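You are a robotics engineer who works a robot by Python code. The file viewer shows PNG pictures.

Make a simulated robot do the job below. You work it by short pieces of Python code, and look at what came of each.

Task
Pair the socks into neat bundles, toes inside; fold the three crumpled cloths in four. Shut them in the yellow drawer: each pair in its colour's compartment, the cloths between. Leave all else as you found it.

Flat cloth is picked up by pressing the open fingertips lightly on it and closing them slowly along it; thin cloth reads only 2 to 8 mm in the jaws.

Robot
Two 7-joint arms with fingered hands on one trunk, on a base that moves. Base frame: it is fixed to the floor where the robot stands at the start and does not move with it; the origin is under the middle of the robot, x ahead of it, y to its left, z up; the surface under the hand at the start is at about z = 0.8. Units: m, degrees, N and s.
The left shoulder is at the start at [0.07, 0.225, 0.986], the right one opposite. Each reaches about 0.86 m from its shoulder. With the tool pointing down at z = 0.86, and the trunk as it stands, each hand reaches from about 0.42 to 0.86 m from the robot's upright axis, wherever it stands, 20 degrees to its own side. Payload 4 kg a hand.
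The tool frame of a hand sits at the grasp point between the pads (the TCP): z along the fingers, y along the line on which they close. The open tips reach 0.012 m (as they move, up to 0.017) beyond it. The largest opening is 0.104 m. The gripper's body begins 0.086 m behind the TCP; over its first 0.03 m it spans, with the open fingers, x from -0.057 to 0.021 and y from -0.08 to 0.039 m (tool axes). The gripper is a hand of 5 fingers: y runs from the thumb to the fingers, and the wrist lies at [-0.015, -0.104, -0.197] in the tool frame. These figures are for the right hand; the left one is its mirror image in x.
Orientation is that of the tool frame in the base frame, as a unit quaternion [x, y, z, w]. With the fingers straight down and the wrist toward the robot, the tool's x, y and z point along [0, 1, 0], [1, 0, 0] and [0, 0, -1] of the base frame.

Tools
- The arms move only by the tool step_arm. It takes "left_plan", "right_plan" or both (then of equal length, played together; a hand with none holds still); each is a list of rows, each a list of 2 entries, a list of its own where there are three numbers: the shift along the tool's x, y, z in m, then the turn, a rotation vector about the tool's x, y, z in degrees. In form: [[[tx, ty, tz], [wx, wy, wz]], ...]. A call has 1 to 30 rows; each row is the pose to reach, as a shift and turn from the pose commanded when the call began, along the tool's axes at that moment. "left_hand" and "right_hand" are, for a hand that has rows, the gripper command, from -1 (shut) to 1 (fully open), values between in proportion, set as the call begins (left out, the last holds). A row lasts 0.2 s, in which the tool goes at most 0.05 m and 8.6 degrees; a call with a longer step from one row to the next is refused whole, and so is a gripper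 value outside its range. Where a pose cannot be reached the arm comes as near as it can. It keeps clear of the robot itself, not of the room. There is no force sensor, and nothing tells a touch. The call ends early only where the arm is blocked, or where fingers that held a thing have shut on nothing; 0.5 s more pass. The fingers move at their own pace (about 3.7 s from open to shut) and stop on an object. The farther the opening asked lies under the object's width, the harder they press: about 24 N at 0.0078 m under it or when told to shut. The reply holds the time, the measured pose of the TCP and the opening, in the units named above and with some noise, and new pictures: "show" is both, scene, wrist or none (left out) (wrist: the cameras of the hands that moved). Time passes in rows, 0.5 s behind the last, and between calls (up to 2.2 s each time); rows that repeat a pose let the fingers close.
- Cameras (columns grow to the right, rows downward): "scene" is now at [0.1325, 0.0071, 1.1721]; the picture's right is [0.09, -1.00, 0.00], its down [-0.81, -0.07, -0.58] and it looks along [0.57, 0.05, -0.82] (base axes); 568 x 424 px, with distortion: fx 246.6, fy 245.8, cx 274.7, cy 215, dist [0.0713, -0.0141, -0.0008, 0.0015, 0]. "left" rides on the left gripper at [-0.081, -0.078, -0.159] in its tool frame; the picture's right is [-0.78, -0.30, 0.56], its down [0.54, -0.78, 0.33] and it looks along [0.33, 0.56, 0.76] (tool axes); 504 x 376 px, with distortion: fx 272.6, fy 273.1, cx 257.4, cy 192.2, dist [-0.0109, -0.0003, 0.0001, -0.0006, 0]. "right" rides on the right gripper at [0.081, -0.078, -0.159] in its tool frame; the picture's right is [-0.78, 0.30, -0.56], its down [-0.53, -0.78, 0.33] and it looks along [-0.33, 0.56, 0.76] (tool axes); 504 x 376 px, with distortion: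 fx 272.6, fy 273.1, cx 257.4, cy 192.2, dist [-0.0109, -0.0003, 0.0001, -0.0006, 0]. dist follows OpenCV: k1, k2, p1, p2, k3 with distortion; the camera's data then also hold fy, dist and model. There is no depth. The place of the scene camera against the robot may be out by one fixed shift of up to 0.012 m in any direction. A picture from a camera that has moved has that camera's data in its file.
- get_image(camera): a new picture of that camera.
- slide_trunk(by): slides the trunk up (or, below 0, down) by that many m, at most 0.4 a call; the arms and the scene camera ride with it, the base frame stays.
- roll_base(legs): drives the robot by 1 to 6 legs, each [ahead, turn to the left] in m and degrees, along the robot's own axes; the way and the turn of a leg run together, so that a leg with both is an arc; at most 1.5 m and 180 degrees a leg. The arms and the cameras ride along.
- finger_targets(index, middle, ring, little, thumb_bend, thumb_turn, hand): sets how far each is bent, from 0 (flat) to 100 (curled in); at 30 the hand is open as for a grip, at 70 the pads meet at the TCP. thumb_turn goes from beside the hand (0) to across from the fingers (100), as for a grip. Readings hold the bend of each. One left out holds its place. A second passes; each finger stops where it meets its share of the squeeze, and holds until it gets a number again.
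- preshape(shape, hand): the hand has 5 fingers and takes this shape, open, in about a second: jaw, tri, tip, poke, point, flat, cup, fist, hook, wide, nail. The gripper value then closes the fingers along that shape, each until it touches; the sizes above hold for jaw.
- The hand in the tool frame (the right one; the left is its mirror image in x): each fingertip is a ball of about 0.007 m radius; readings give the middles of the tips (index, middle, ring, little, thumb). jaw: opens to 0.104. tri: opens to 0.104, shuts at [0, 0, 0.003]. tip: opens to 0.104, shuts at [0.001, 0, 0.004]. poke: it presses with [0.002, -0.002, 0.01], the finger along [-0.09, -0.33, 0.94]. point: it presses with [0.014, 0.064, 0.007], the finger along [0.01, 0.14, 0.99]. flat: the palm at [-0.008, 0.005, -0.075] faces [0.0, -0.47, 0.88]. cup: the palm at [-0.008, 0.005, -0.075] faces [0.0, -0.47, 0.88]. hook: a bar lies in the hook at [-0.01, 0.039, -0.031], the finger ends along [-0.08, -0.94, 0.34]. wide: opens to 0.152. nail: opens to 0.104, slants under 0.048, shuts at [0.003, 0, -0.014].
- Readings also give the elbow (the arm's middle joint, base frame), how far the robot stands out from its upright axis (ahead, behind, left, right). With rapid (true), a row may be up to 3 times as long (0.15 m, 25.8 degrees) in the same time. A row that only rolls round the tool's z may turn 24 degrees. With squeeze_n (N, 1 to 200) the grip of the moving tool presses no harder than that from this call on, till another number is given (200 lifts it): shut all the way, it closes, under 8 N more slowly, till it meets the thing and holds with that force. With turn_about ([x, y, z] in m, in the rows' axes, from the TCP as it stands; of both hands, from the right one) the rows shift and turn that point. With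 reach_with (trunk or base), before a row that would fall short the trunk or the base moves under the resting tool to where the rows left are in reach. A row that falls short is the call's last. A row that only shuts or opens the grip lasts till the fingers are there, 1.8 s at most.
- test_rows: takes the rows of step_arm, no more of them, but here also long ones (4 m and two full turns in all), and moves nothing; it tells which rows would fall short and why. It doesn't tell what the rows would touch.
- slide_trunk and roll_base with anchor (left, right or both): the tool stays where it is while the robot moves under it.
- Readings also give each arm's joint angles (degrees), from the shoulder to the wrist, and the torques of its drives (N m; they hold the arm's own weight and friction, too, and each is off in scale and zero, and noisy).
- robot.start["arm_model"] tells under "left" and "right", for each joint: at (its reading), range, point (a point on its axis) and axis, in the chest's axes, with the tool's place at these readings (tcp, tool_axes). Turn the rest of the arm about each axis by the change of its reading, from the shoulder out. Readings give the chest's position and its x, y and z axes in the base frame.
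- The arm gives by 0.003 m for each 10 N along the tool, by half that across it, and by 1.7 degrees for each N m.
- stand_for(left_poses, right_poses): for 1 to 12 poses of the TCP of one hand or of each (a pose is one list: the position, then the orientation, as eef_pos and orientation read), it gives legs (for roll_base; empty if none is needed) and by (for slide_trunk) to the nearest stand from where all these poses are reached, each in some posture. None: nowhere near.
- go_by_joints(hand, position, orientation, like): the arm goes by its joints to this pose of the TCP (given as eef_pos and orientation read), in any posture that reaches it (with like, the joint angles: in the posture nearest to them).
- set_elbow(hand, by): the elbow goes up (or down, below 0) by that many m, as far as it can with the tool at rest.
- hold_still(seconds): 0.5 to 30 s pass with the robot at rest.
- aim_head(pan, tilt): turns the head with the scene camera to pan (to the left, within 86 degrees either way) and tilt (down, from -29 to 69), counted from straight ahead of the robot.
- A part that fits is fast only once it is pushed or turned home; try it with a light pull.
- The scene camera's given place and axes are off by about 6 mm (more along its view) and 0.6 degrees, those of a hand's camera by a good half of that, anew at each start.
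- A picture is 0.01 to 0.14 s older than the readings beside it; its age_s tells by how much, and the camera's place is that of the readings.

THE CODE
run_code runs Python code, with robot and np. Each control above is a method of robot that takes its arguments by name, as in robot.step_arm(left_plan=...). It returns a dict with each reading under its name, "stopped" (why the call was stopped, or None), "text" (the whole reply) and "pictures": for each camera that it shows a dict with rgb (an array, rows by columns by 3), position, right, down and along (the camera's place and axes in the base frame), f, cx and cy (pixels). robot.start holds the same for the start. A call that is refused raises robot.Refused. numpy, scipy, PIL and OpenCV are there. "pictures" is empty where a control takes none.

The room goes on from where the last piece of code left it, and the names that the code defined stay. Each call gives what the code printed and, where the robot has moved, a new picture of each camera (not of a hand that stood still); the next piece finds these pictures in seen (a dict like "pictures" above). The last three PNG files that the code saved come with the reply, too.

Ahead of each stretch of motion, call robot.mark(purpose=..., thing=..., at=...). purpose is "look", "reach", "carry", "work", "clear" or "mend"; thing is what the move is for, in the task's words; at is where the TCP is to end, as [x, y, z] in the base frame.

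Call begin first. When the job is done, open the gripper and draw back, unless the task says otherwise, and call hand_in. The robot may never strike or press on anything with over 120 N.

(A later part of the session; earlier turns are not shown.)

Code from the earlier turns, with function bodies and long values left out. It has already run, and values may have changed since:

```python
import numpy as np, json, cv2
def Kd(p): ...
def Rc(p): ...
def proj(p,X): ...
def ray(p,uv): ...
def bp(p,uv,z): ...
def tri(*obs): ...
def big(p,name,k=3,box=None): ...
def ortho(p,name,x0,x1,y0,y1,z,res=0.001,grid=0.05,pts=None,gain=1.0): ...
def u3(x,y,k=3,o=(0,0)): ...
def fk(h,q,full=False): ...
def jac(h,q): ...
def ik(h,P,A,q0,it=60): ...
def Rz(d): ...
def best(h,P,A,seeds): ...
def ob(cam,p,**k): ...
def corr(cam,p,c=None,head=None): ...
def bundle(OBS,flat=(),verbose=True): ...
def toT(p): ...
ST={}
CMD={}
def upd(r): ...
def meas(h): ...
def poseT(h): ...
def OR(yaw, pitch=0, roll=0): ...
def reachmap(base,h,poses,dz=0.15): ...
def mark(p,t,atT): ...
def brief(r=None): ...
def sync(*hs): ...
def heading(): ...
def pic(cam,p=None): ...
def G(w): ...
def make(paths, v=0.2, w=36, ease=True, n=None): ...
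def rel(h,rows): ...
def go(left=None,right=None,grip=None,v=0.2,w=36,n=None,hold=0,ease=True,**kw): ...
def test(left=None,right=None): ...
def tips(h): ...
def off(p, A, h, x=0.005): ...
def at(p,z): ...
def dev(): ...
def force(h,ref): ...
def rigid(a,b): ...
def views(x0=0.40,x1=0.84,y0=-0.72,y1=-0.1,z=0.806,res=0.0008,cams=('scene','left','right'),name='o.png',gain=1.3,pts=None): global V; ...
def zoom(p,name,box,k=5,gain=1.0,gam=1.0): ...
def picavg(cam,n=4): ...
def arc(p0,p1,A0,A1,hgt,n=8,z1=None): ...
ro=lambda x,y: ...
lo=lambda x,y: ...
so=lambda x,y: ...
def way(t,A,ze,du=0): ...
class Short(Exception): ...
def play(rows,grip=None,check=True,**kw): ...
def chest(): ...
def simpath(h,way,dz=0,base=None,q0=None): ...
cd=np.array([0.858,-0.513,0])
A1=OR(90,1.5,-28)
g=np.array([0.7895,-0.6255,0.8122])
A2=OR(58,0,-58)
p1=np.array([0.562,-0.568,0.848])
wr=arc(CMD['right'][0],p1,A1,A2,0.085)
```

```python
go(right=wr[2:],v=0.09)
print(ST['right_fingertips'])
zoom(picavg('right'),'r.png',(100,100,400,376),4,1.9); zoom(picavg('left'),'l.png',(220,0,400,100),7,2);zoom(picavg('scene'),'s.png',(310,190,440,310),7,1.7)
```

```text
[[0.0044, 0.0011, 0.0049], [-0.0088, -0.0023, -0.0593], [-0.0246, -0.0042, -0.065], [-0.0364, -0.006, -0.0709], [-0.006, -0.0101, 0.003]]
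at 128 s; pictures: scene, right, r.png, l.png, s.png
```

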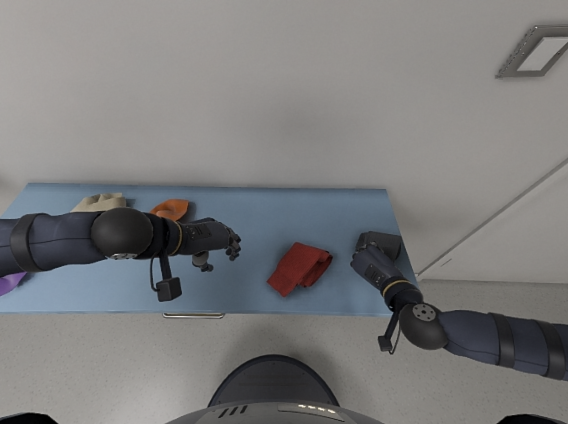

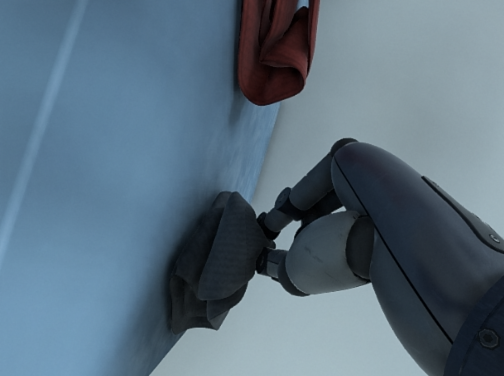

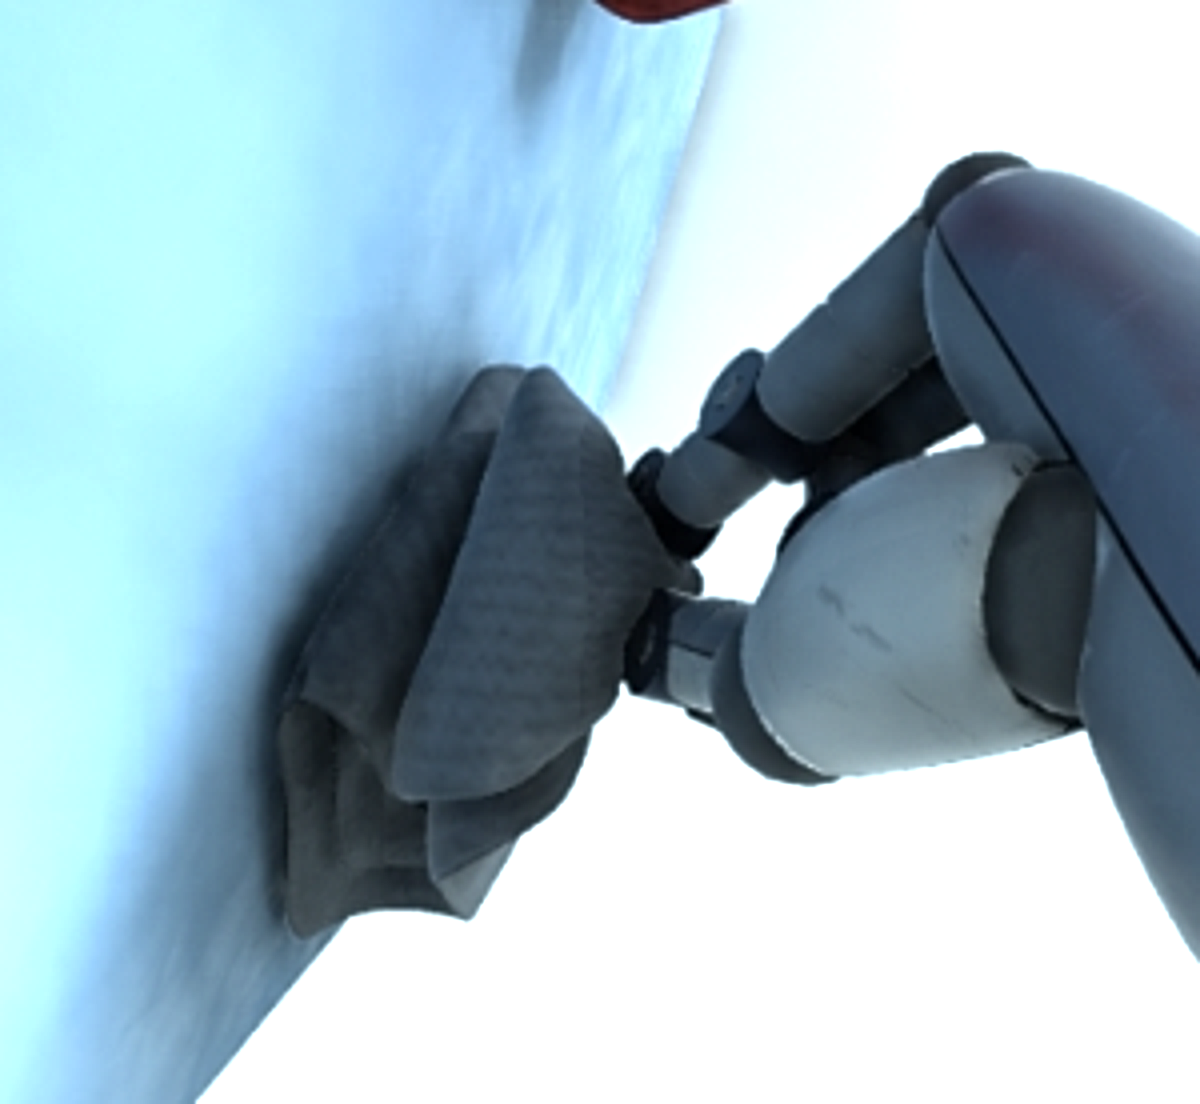

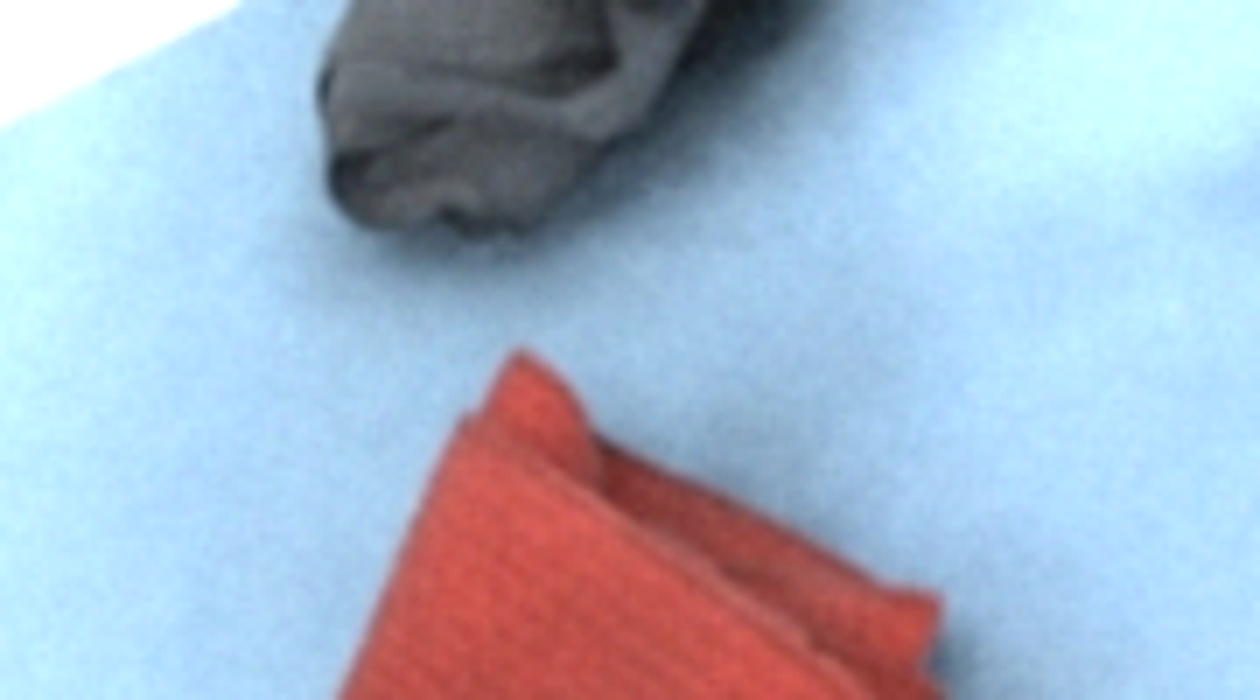

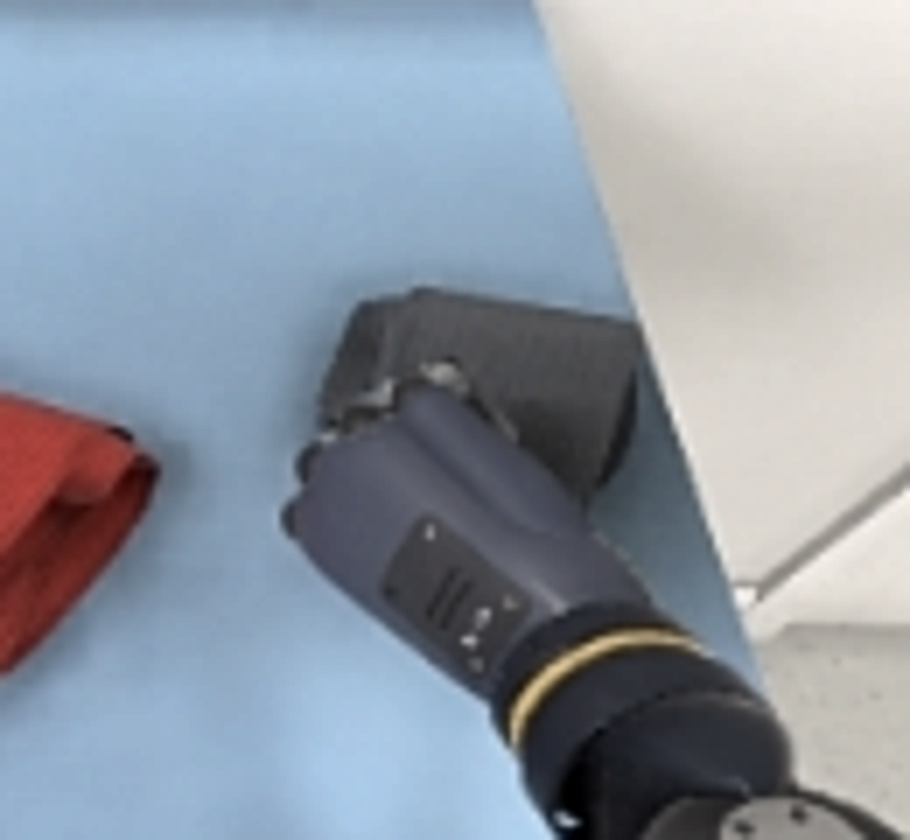

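```python
c=np.array([-0.85,0.53,0]); p2=at(p1+0.048*c,0.838)
mark("work","grey socks' cuffs",p2)
go(right=[(at(p1+0.02*c,0.856),A2),(p2,A2)],v=0.06)
print(ST['right_fingertips'])
zoom(picavg('right'),'r.png',(100,100,400,376),4,1.9); zoom(picavg('left'),'l.png',(220,0,400,100),7,2);zoom(picavg('scene'),'s.png',(310,190,440,310),7,1.7)
```

```text
[[0.0044, 0.0011, 0.0049], [-0.0088, -0.0023, -0.0593], [-0.0246, -0.0042, -0.065], [-0.0364, -0.006, -0.0709], [-0.006, -0.0101, 0.003]]
at 133 s; pictures: scene, right, r.png, l.png, s.png
```

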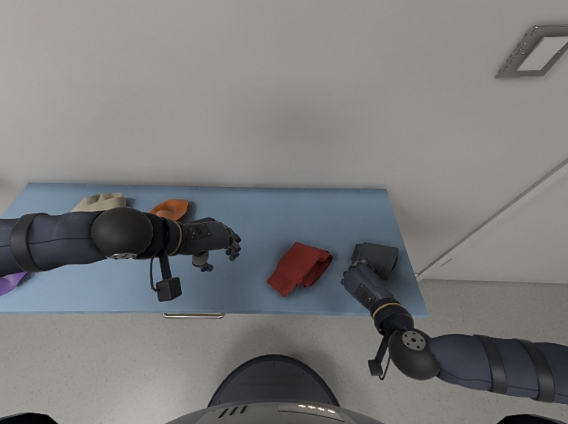

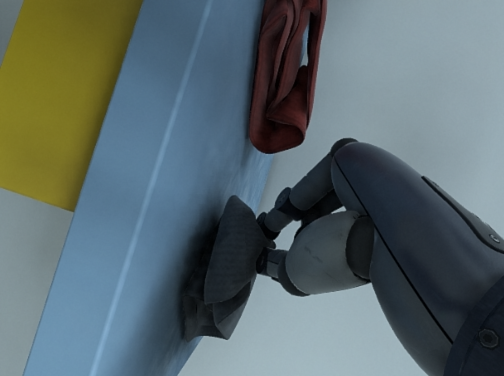

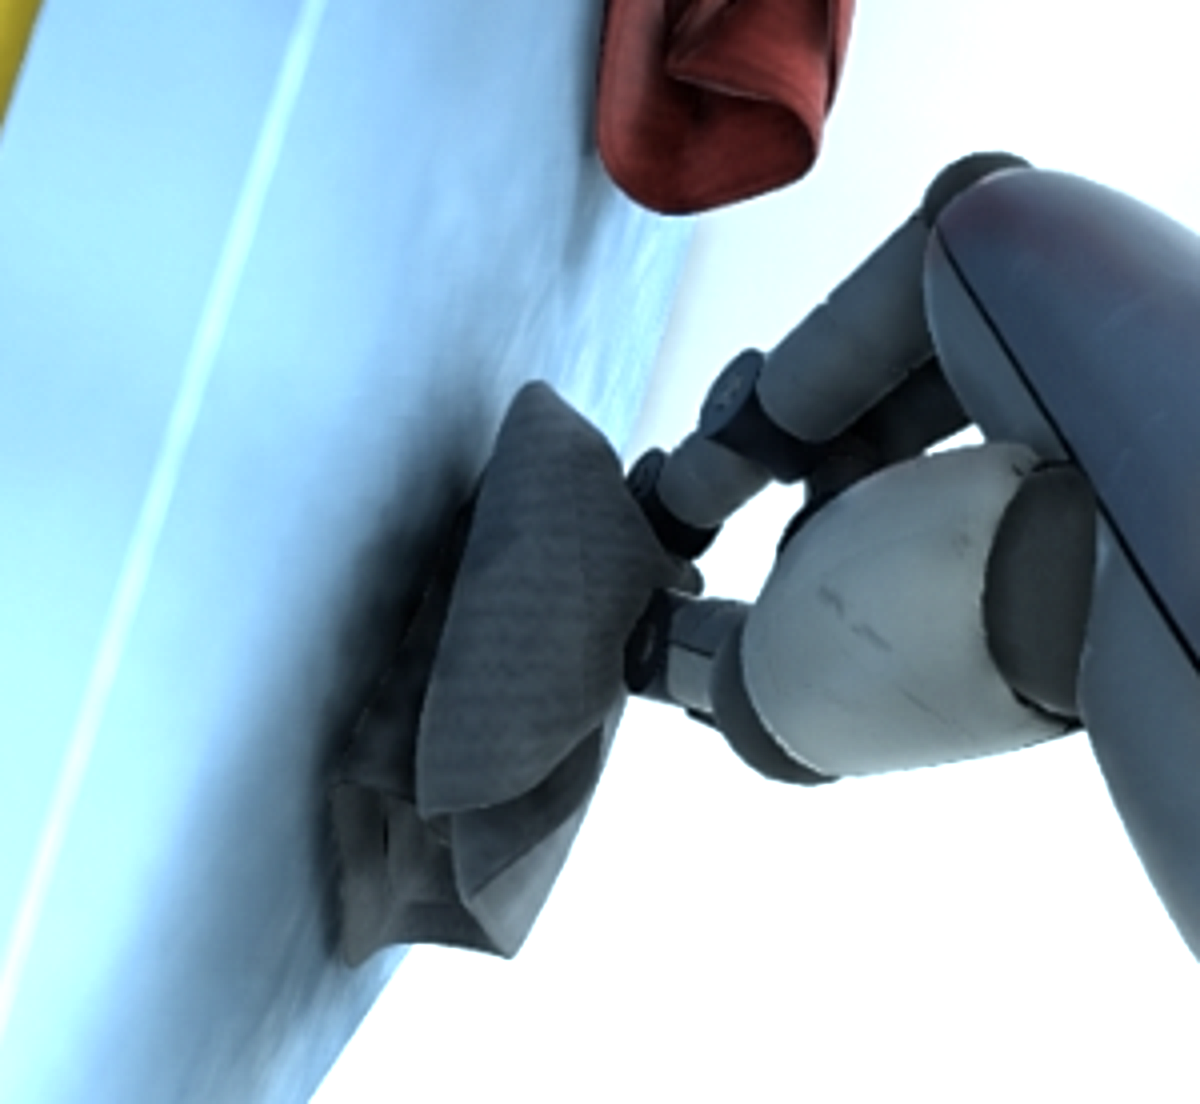

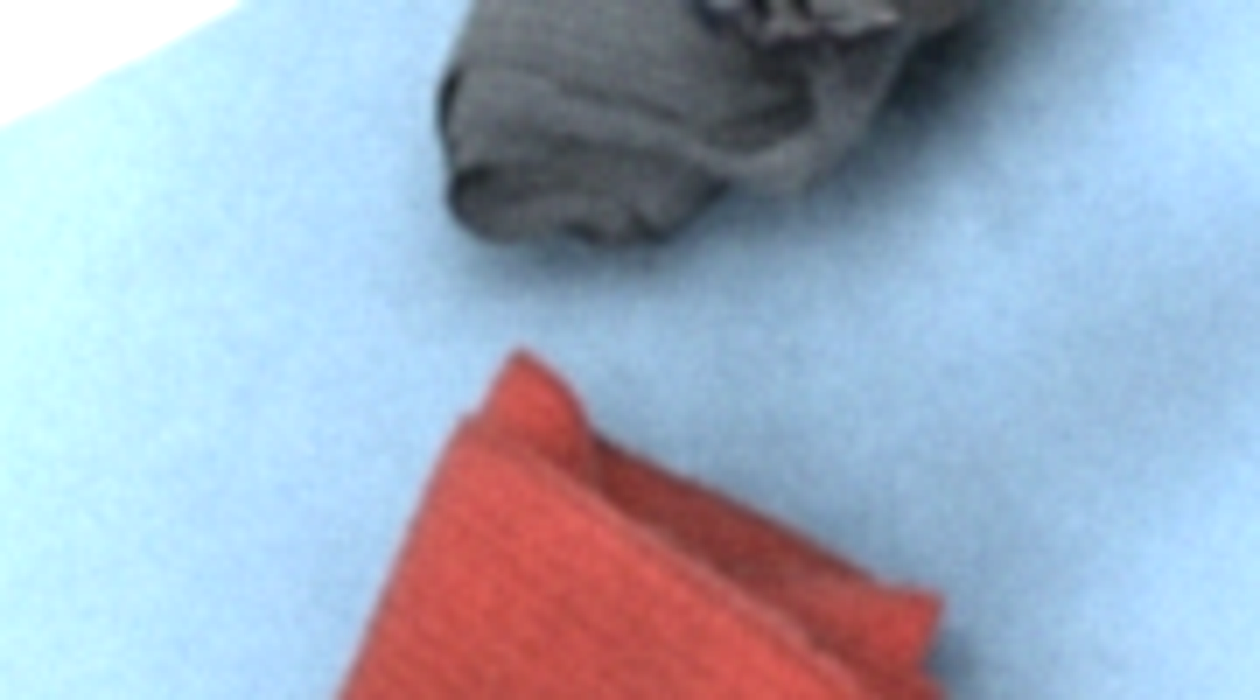

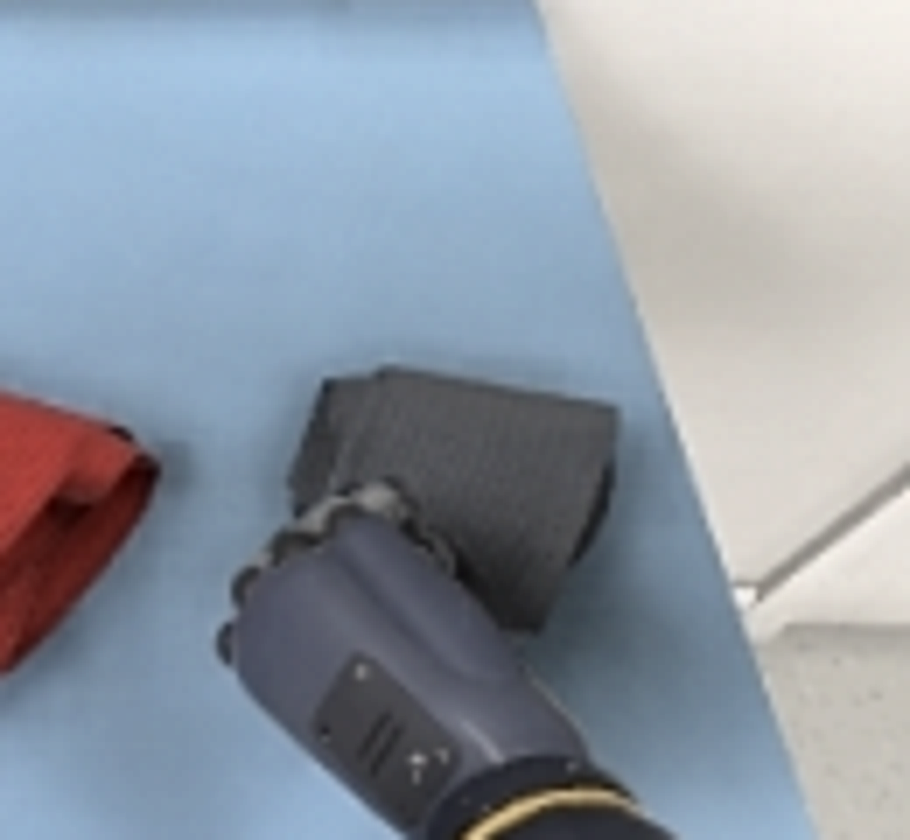

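```python
mark("clear","grey socks",(0.52,-0.57,0.91))
go(right=[(p2+[0,0,0.004],A2)],n=6,ease=False,grip={'right':0.045})
go(right=[(p2+[0,0,0.035]+0.008*c,OR(56,0,-45)),((0.54,-0.57,0.91),OR(45,0,-10))],v=0.1)
zoom(picavg('right'),'r.png',(70,130,370,376),4,1.9); zoom(picavg('left'),'l.png',(220,0,400,100),7,2);zoom(picavg('scene'),'s.png',(310,190,440,310),7,1.7)
```

```text
at 138 s; pictures: scene, right, r.png, l.png, s.png
```

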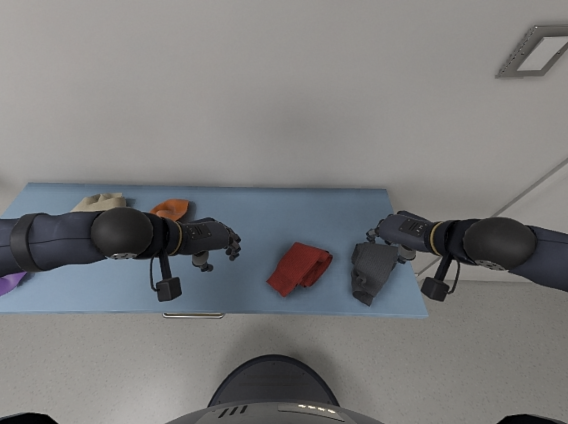

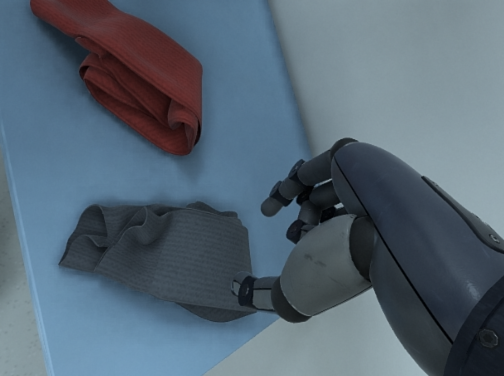

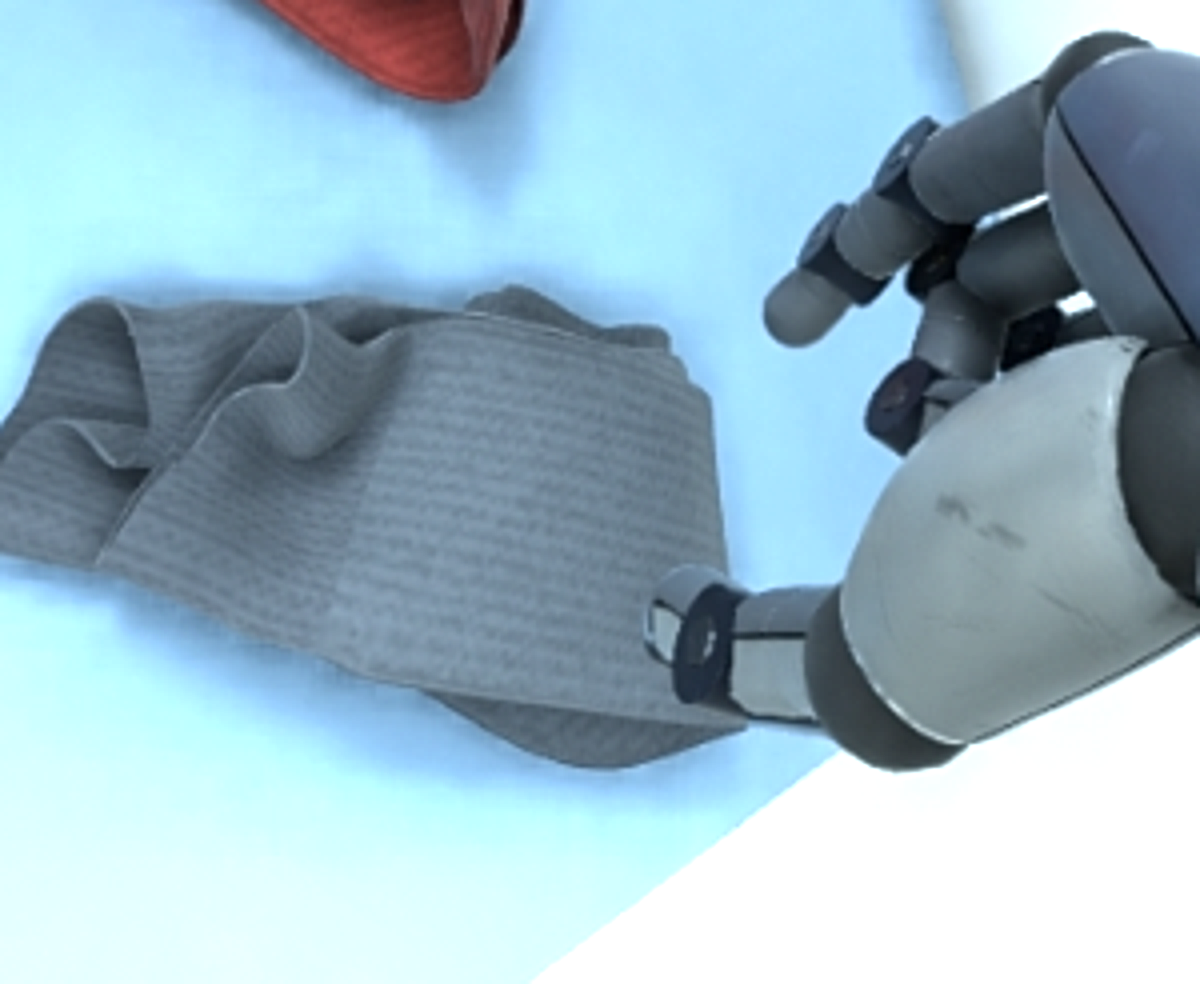

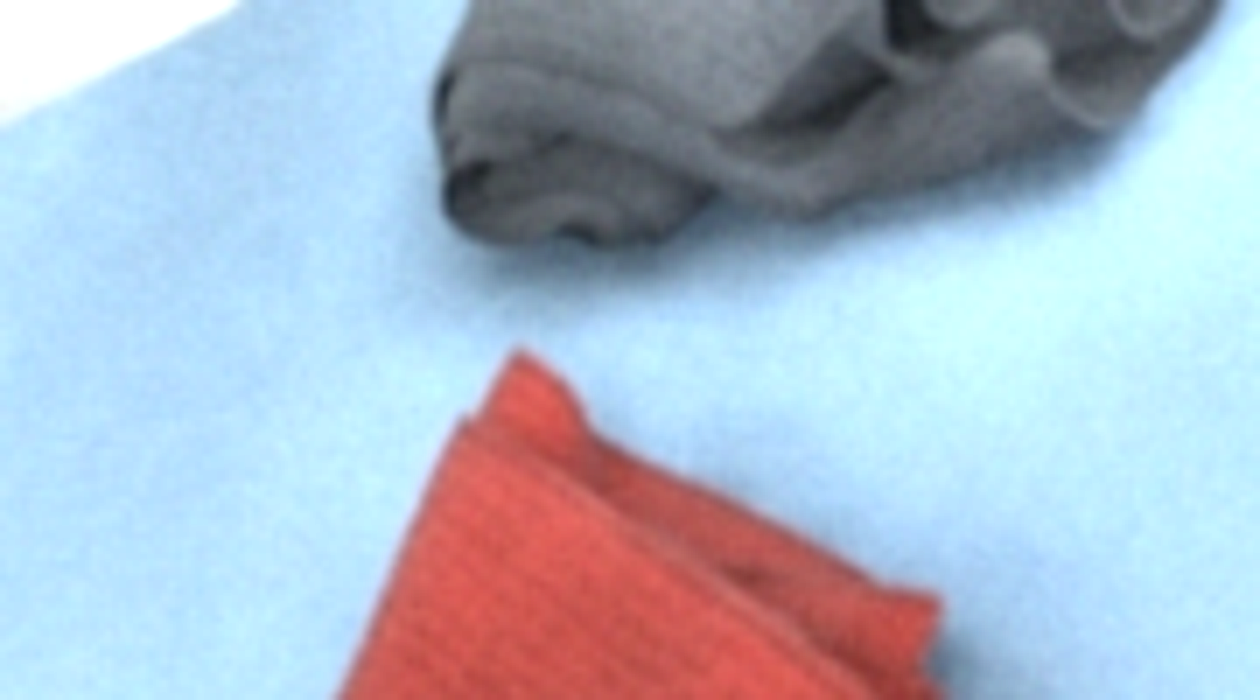

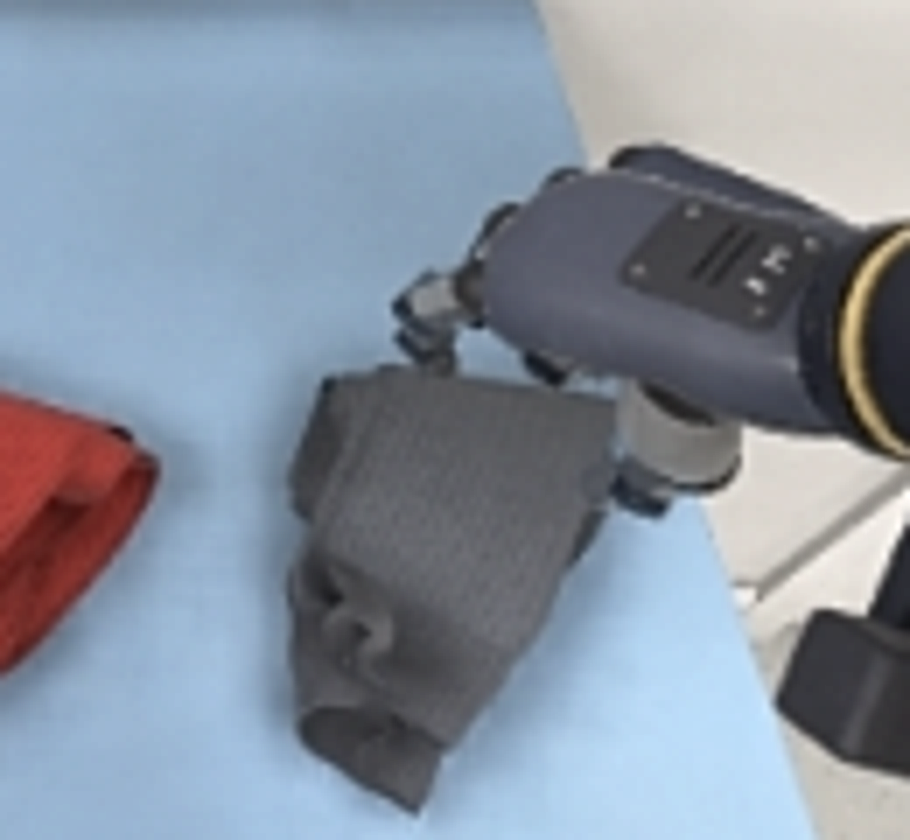

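```python
brief()
Rx,Lx,Sx=picavg('right'),picavg('left'),picavg('scene')
ortho(Rx,'o1.png',0.42,0.66,-0.68,-0.28,0.82,0.0003,grid=0.02,gain=1.7)
ortho(Sx,'o2.png',0.42,0.66,-0.68,-0.28,0.82,0.0003,grid=0.02,gain=1.6)
ortho(Lx,'o3.png',0.42,0.66,-0.68,-0.28,0.82,0.0003,grid=0.02,gain=1.9)
```

```text
left [ 0.4994 -0.2006  0.9201] ypr [-55.    0.1  -0. ] w 0.0365 q [68, 62, -93, 136, 50, -48, 27]
right [ 0.5399 -0.57    0.9105] ypr [ 45.2   0.2 -10.2] w 0.0458 q [48, 80, -75, 134, 44, -43, 20]
t 137.5 stopped None
at 138 s; pictures: o1.png, o2.png, o3.png
```

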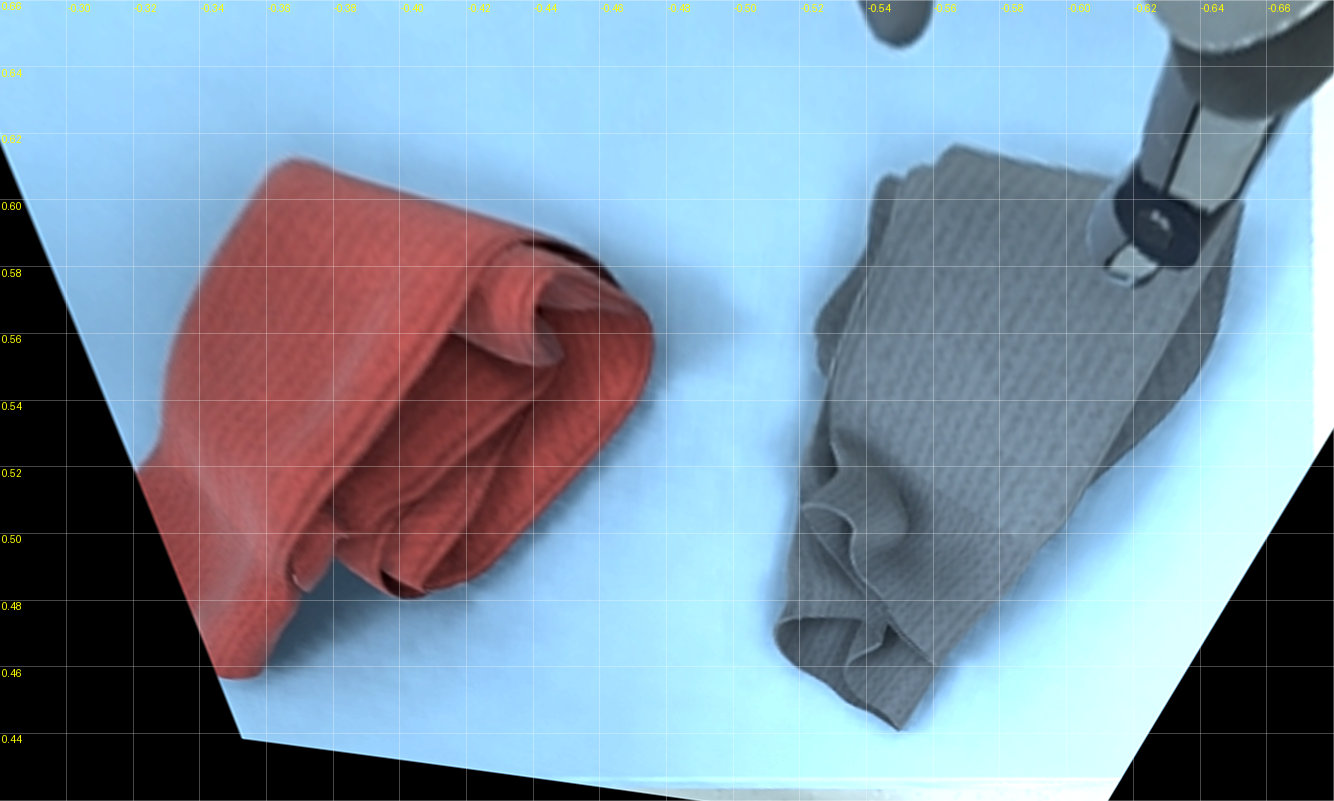

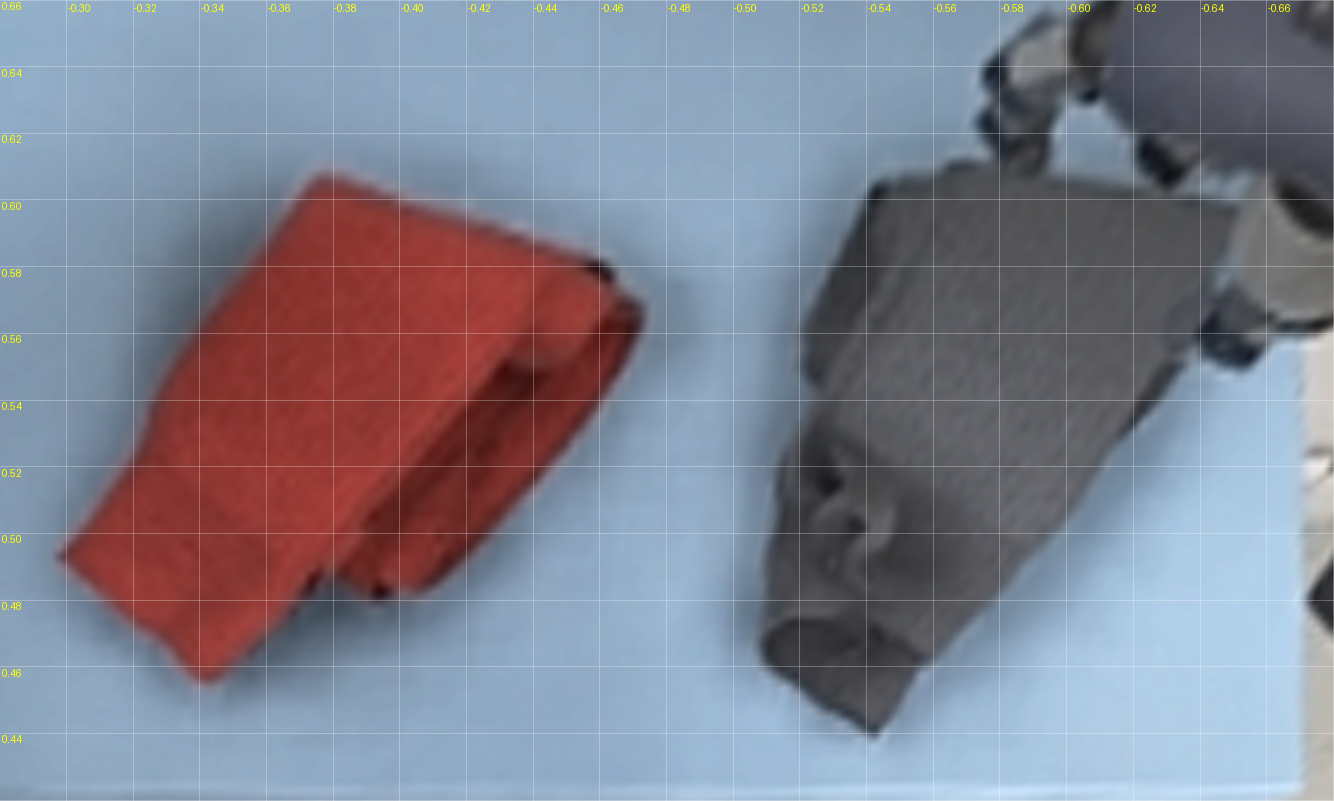

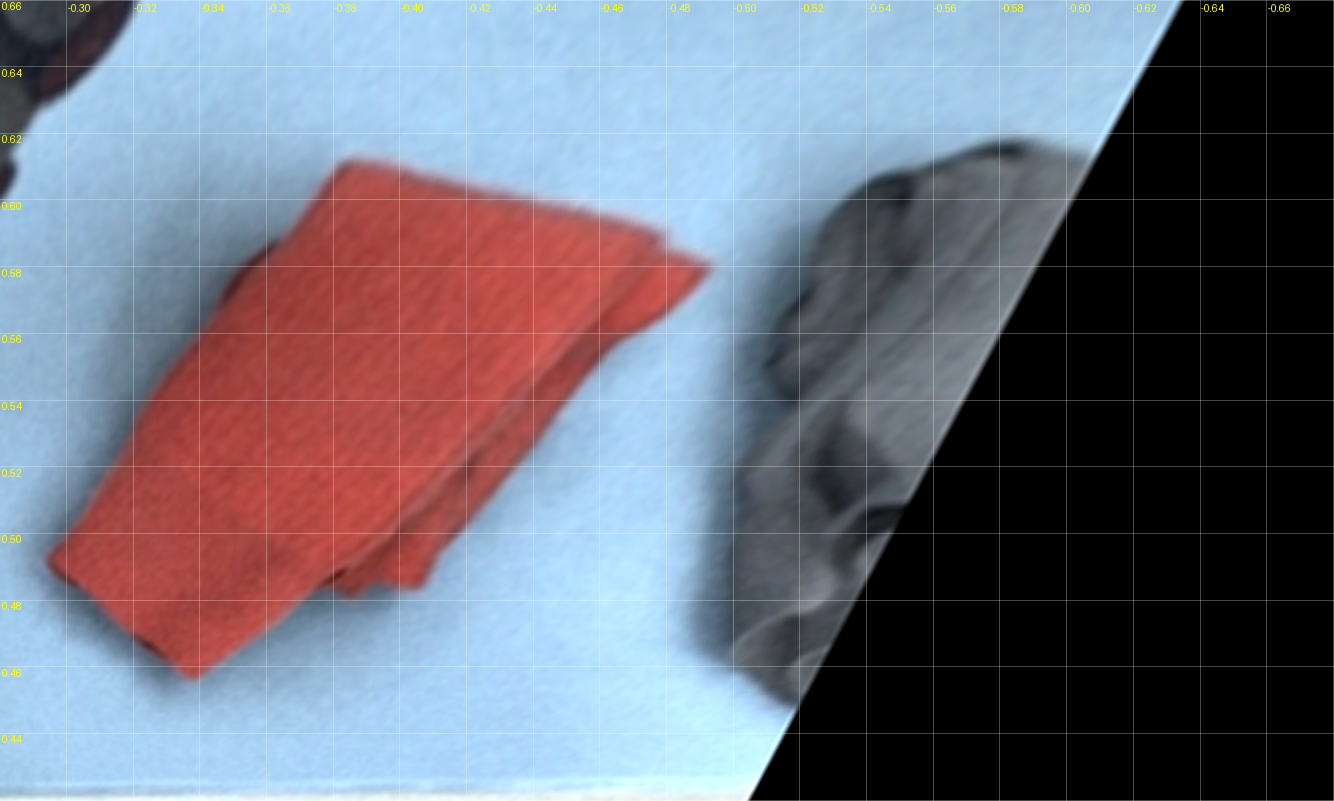

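```python
c=np.array([-0.86,0.51,0]); A1=OR(-31,9); g=off(np.array([0.536,-0.560,0.8185]),A1,'right',0.005)
test(right=[(at(g,0.87),A1),(g,A1),(g+[0.03,-0.02,0.07],A1),(g+0.04*c+[0,0,0.005],OR(-31,15))])
mark("reach","grey socks",g)
r=upd(robot.preshape(shape='jaw',hand='right'))
go(right=[(at(g,0.88),A1)],grip={'right':0.056},w=38)
go(right=[(g,A1)],v=0.08)
dev(); print(tips('right').round(3))
zoom(picavg('right'),'r.png',(100,130,400,376),4,1.9); zoom(picavg('left'),'l.png',(220,0,400,100),7,2)
```

```text
every row is in reach
right fingertips at the last pose, as now bent (base frame): [[0.647, -0.406, 0.828], [0.601, -0.401, 0.868], [0.591, -0.415, 0.876], [0.585, -0.425, 0.882], [0.591, -0.389, 0.813]]
left dev mm [-0.5  0.4  0.8] deg [-0.09 -0.13  0.  ] w 0.0365 tau [6.32, 2.32, 5.68, 2.65, -0.35, 0.52, 0.22] bend [56.0, 56.0, 56.0, 56.0, 56.0, 100.0]
right dev mm [0.1 0.2 3. ] deg [-0.1  -0.33  0.04] w 0.0563 tau [5.86, 5.88, 2.02, 2.79, -0.19, -0.13, -0.03] bend [48.0, 49.0, 48.0, 48.0, 49.0, 100.0]
[[ 0.572 -0.568  0.824]
 [ 0.563 -0.583  0.824]
 [ 0.555 -0.596  0.826]
 [ 0.547 -0.61   0.839]
 [ 0.509 -0.538  0.813]]
at 144 s; pictures: scene, right, r.png, l.png
```

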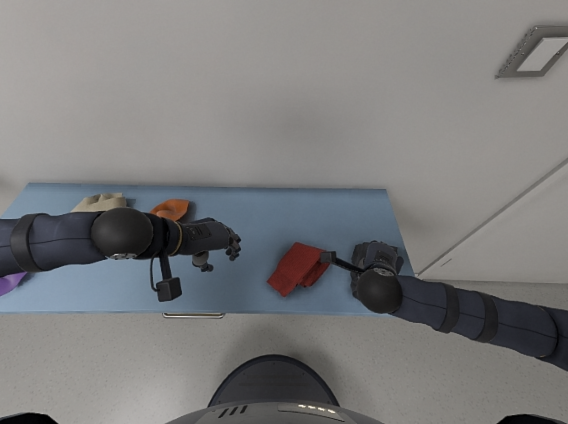

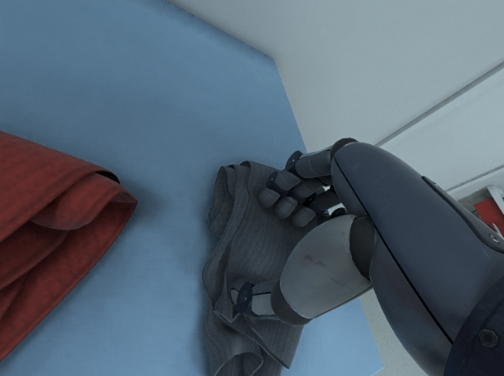

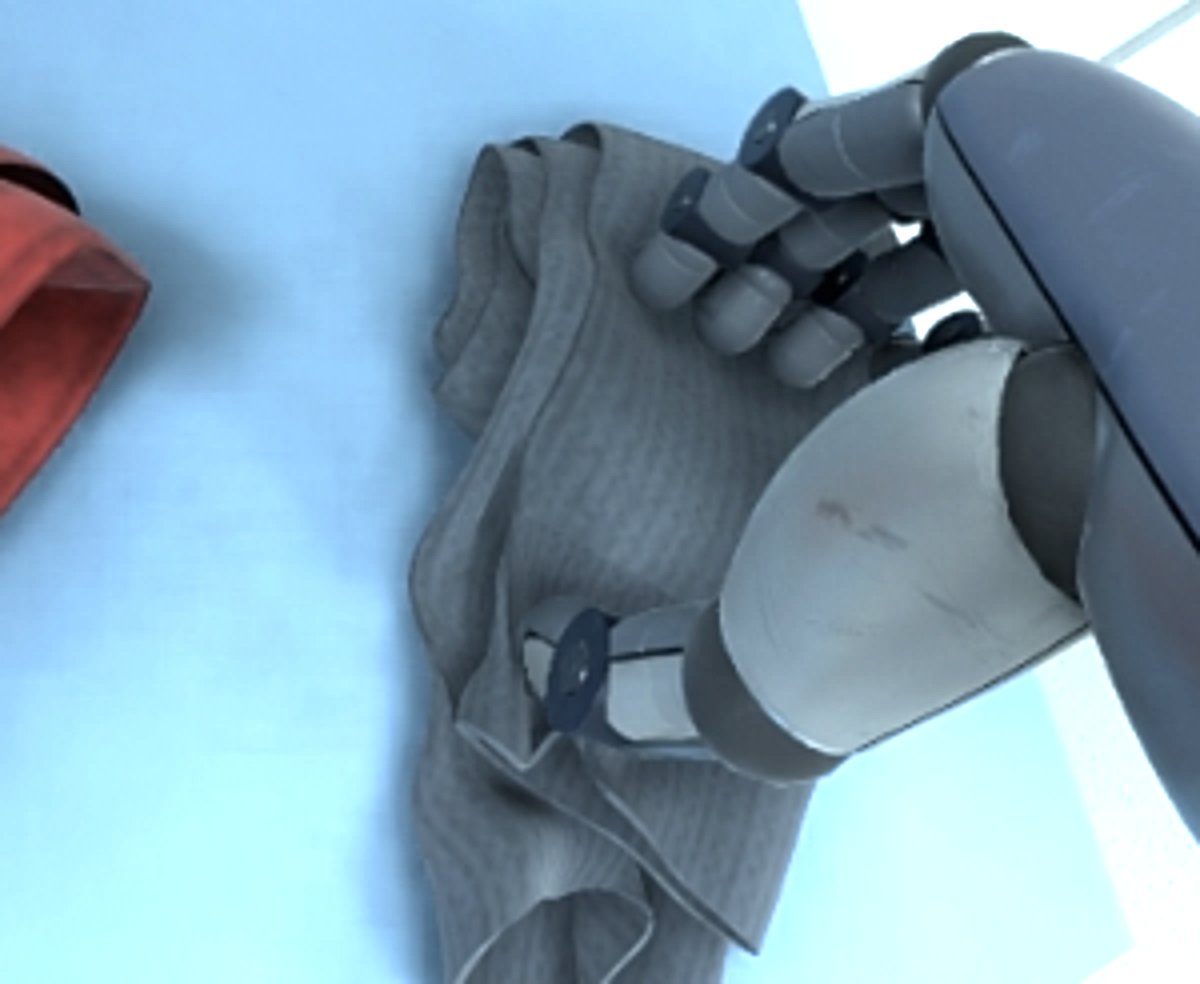

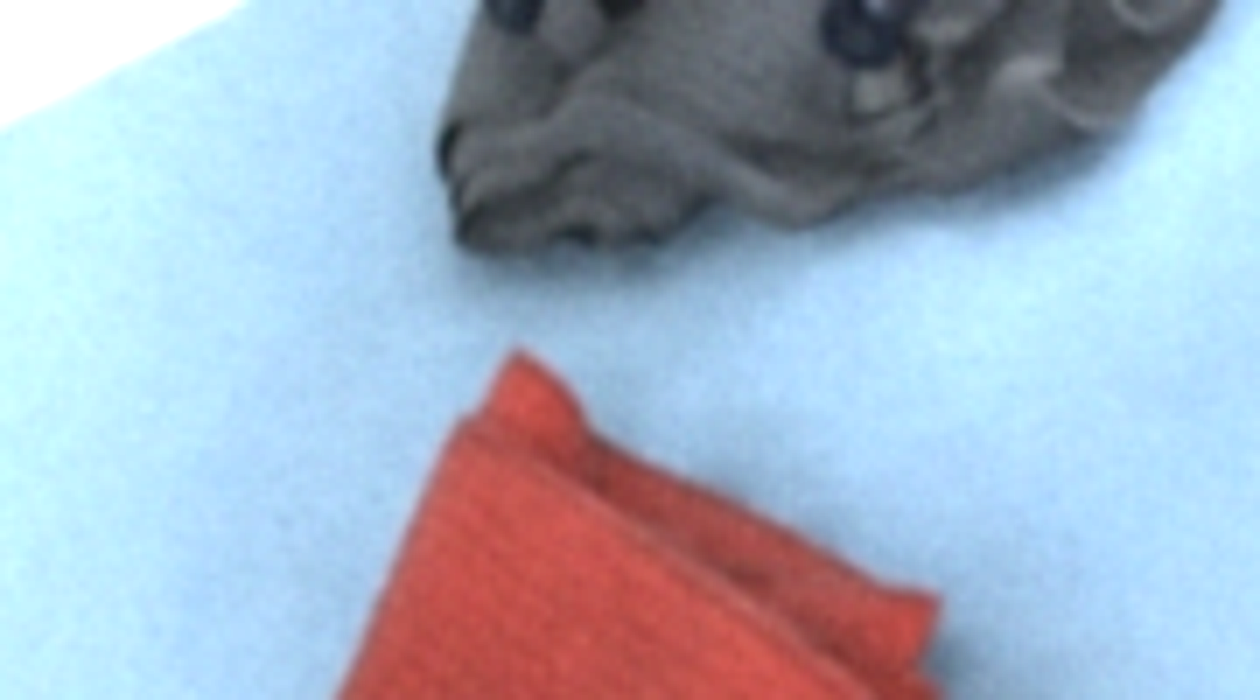

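```python
mark("work","grey socks",g+0.035*c)
go(right=[(g+[0,0,0.0005],A1)],n=1,hold=8,grip={'right':0},squeeze_n=10)
dev()
zoom(picavg('right'),'r0.png',(100,130,400,376),3,1.9)
ptop=g-0.03*c+[0,0,0.07]
go(right=[(g-0.008*c+[0,0,0.035],A1),(ptop,OR(-31,9))],v=0.07)
dev()
zoom(picavg('right'),'r.png',(100,130,400,376),4,1.9); zoom(picavg('left'),'l.png',(200,0,400,100),7,2)
```

```text
left dev mm [-0.4  0.3  0.7] deg [-0.09 -0.13  0.  ] w 0.0365 tau [6.71, 2.39, 5.71, 2.78, -0.28, 0.46, 0.21] bend [56.0, 56.0, 56.0, 56.0, 56.0, 100.0]
right dev mm [ 1.1 -0.3  4. ] deg [-0.16 -0.49 -0.12] w 0.0096 tau [4.65, 4.94, 1.41, 2.33, 0.47, 0.09, -0.02] bend [65.0, 66.0, 70.0, 70.0, 66.0, 100.0]
left dev mm [0.  0.1 0.6] deg [0. 0. 0.] w 0.0365 tau [6.55, 2.25, 5.7, 2.75, -0.3, 0.45, 0.23] bend [56.0, 56.0, 56.0, 56.0, 56.0, 100.0]
right dev mm [0.  0.2 0.8] deg [ 0.02 -0.03  0.03] w 0.0093 tau [8.8, 5.27, 4.19, 2.77, -0.99, -0.19, 0.1] bend [66.0, 66.0, 70.0, 70.0, 66.0, 100.0]
at 152 s; pictures: scene, right, r0.png, r.png, l.png
```

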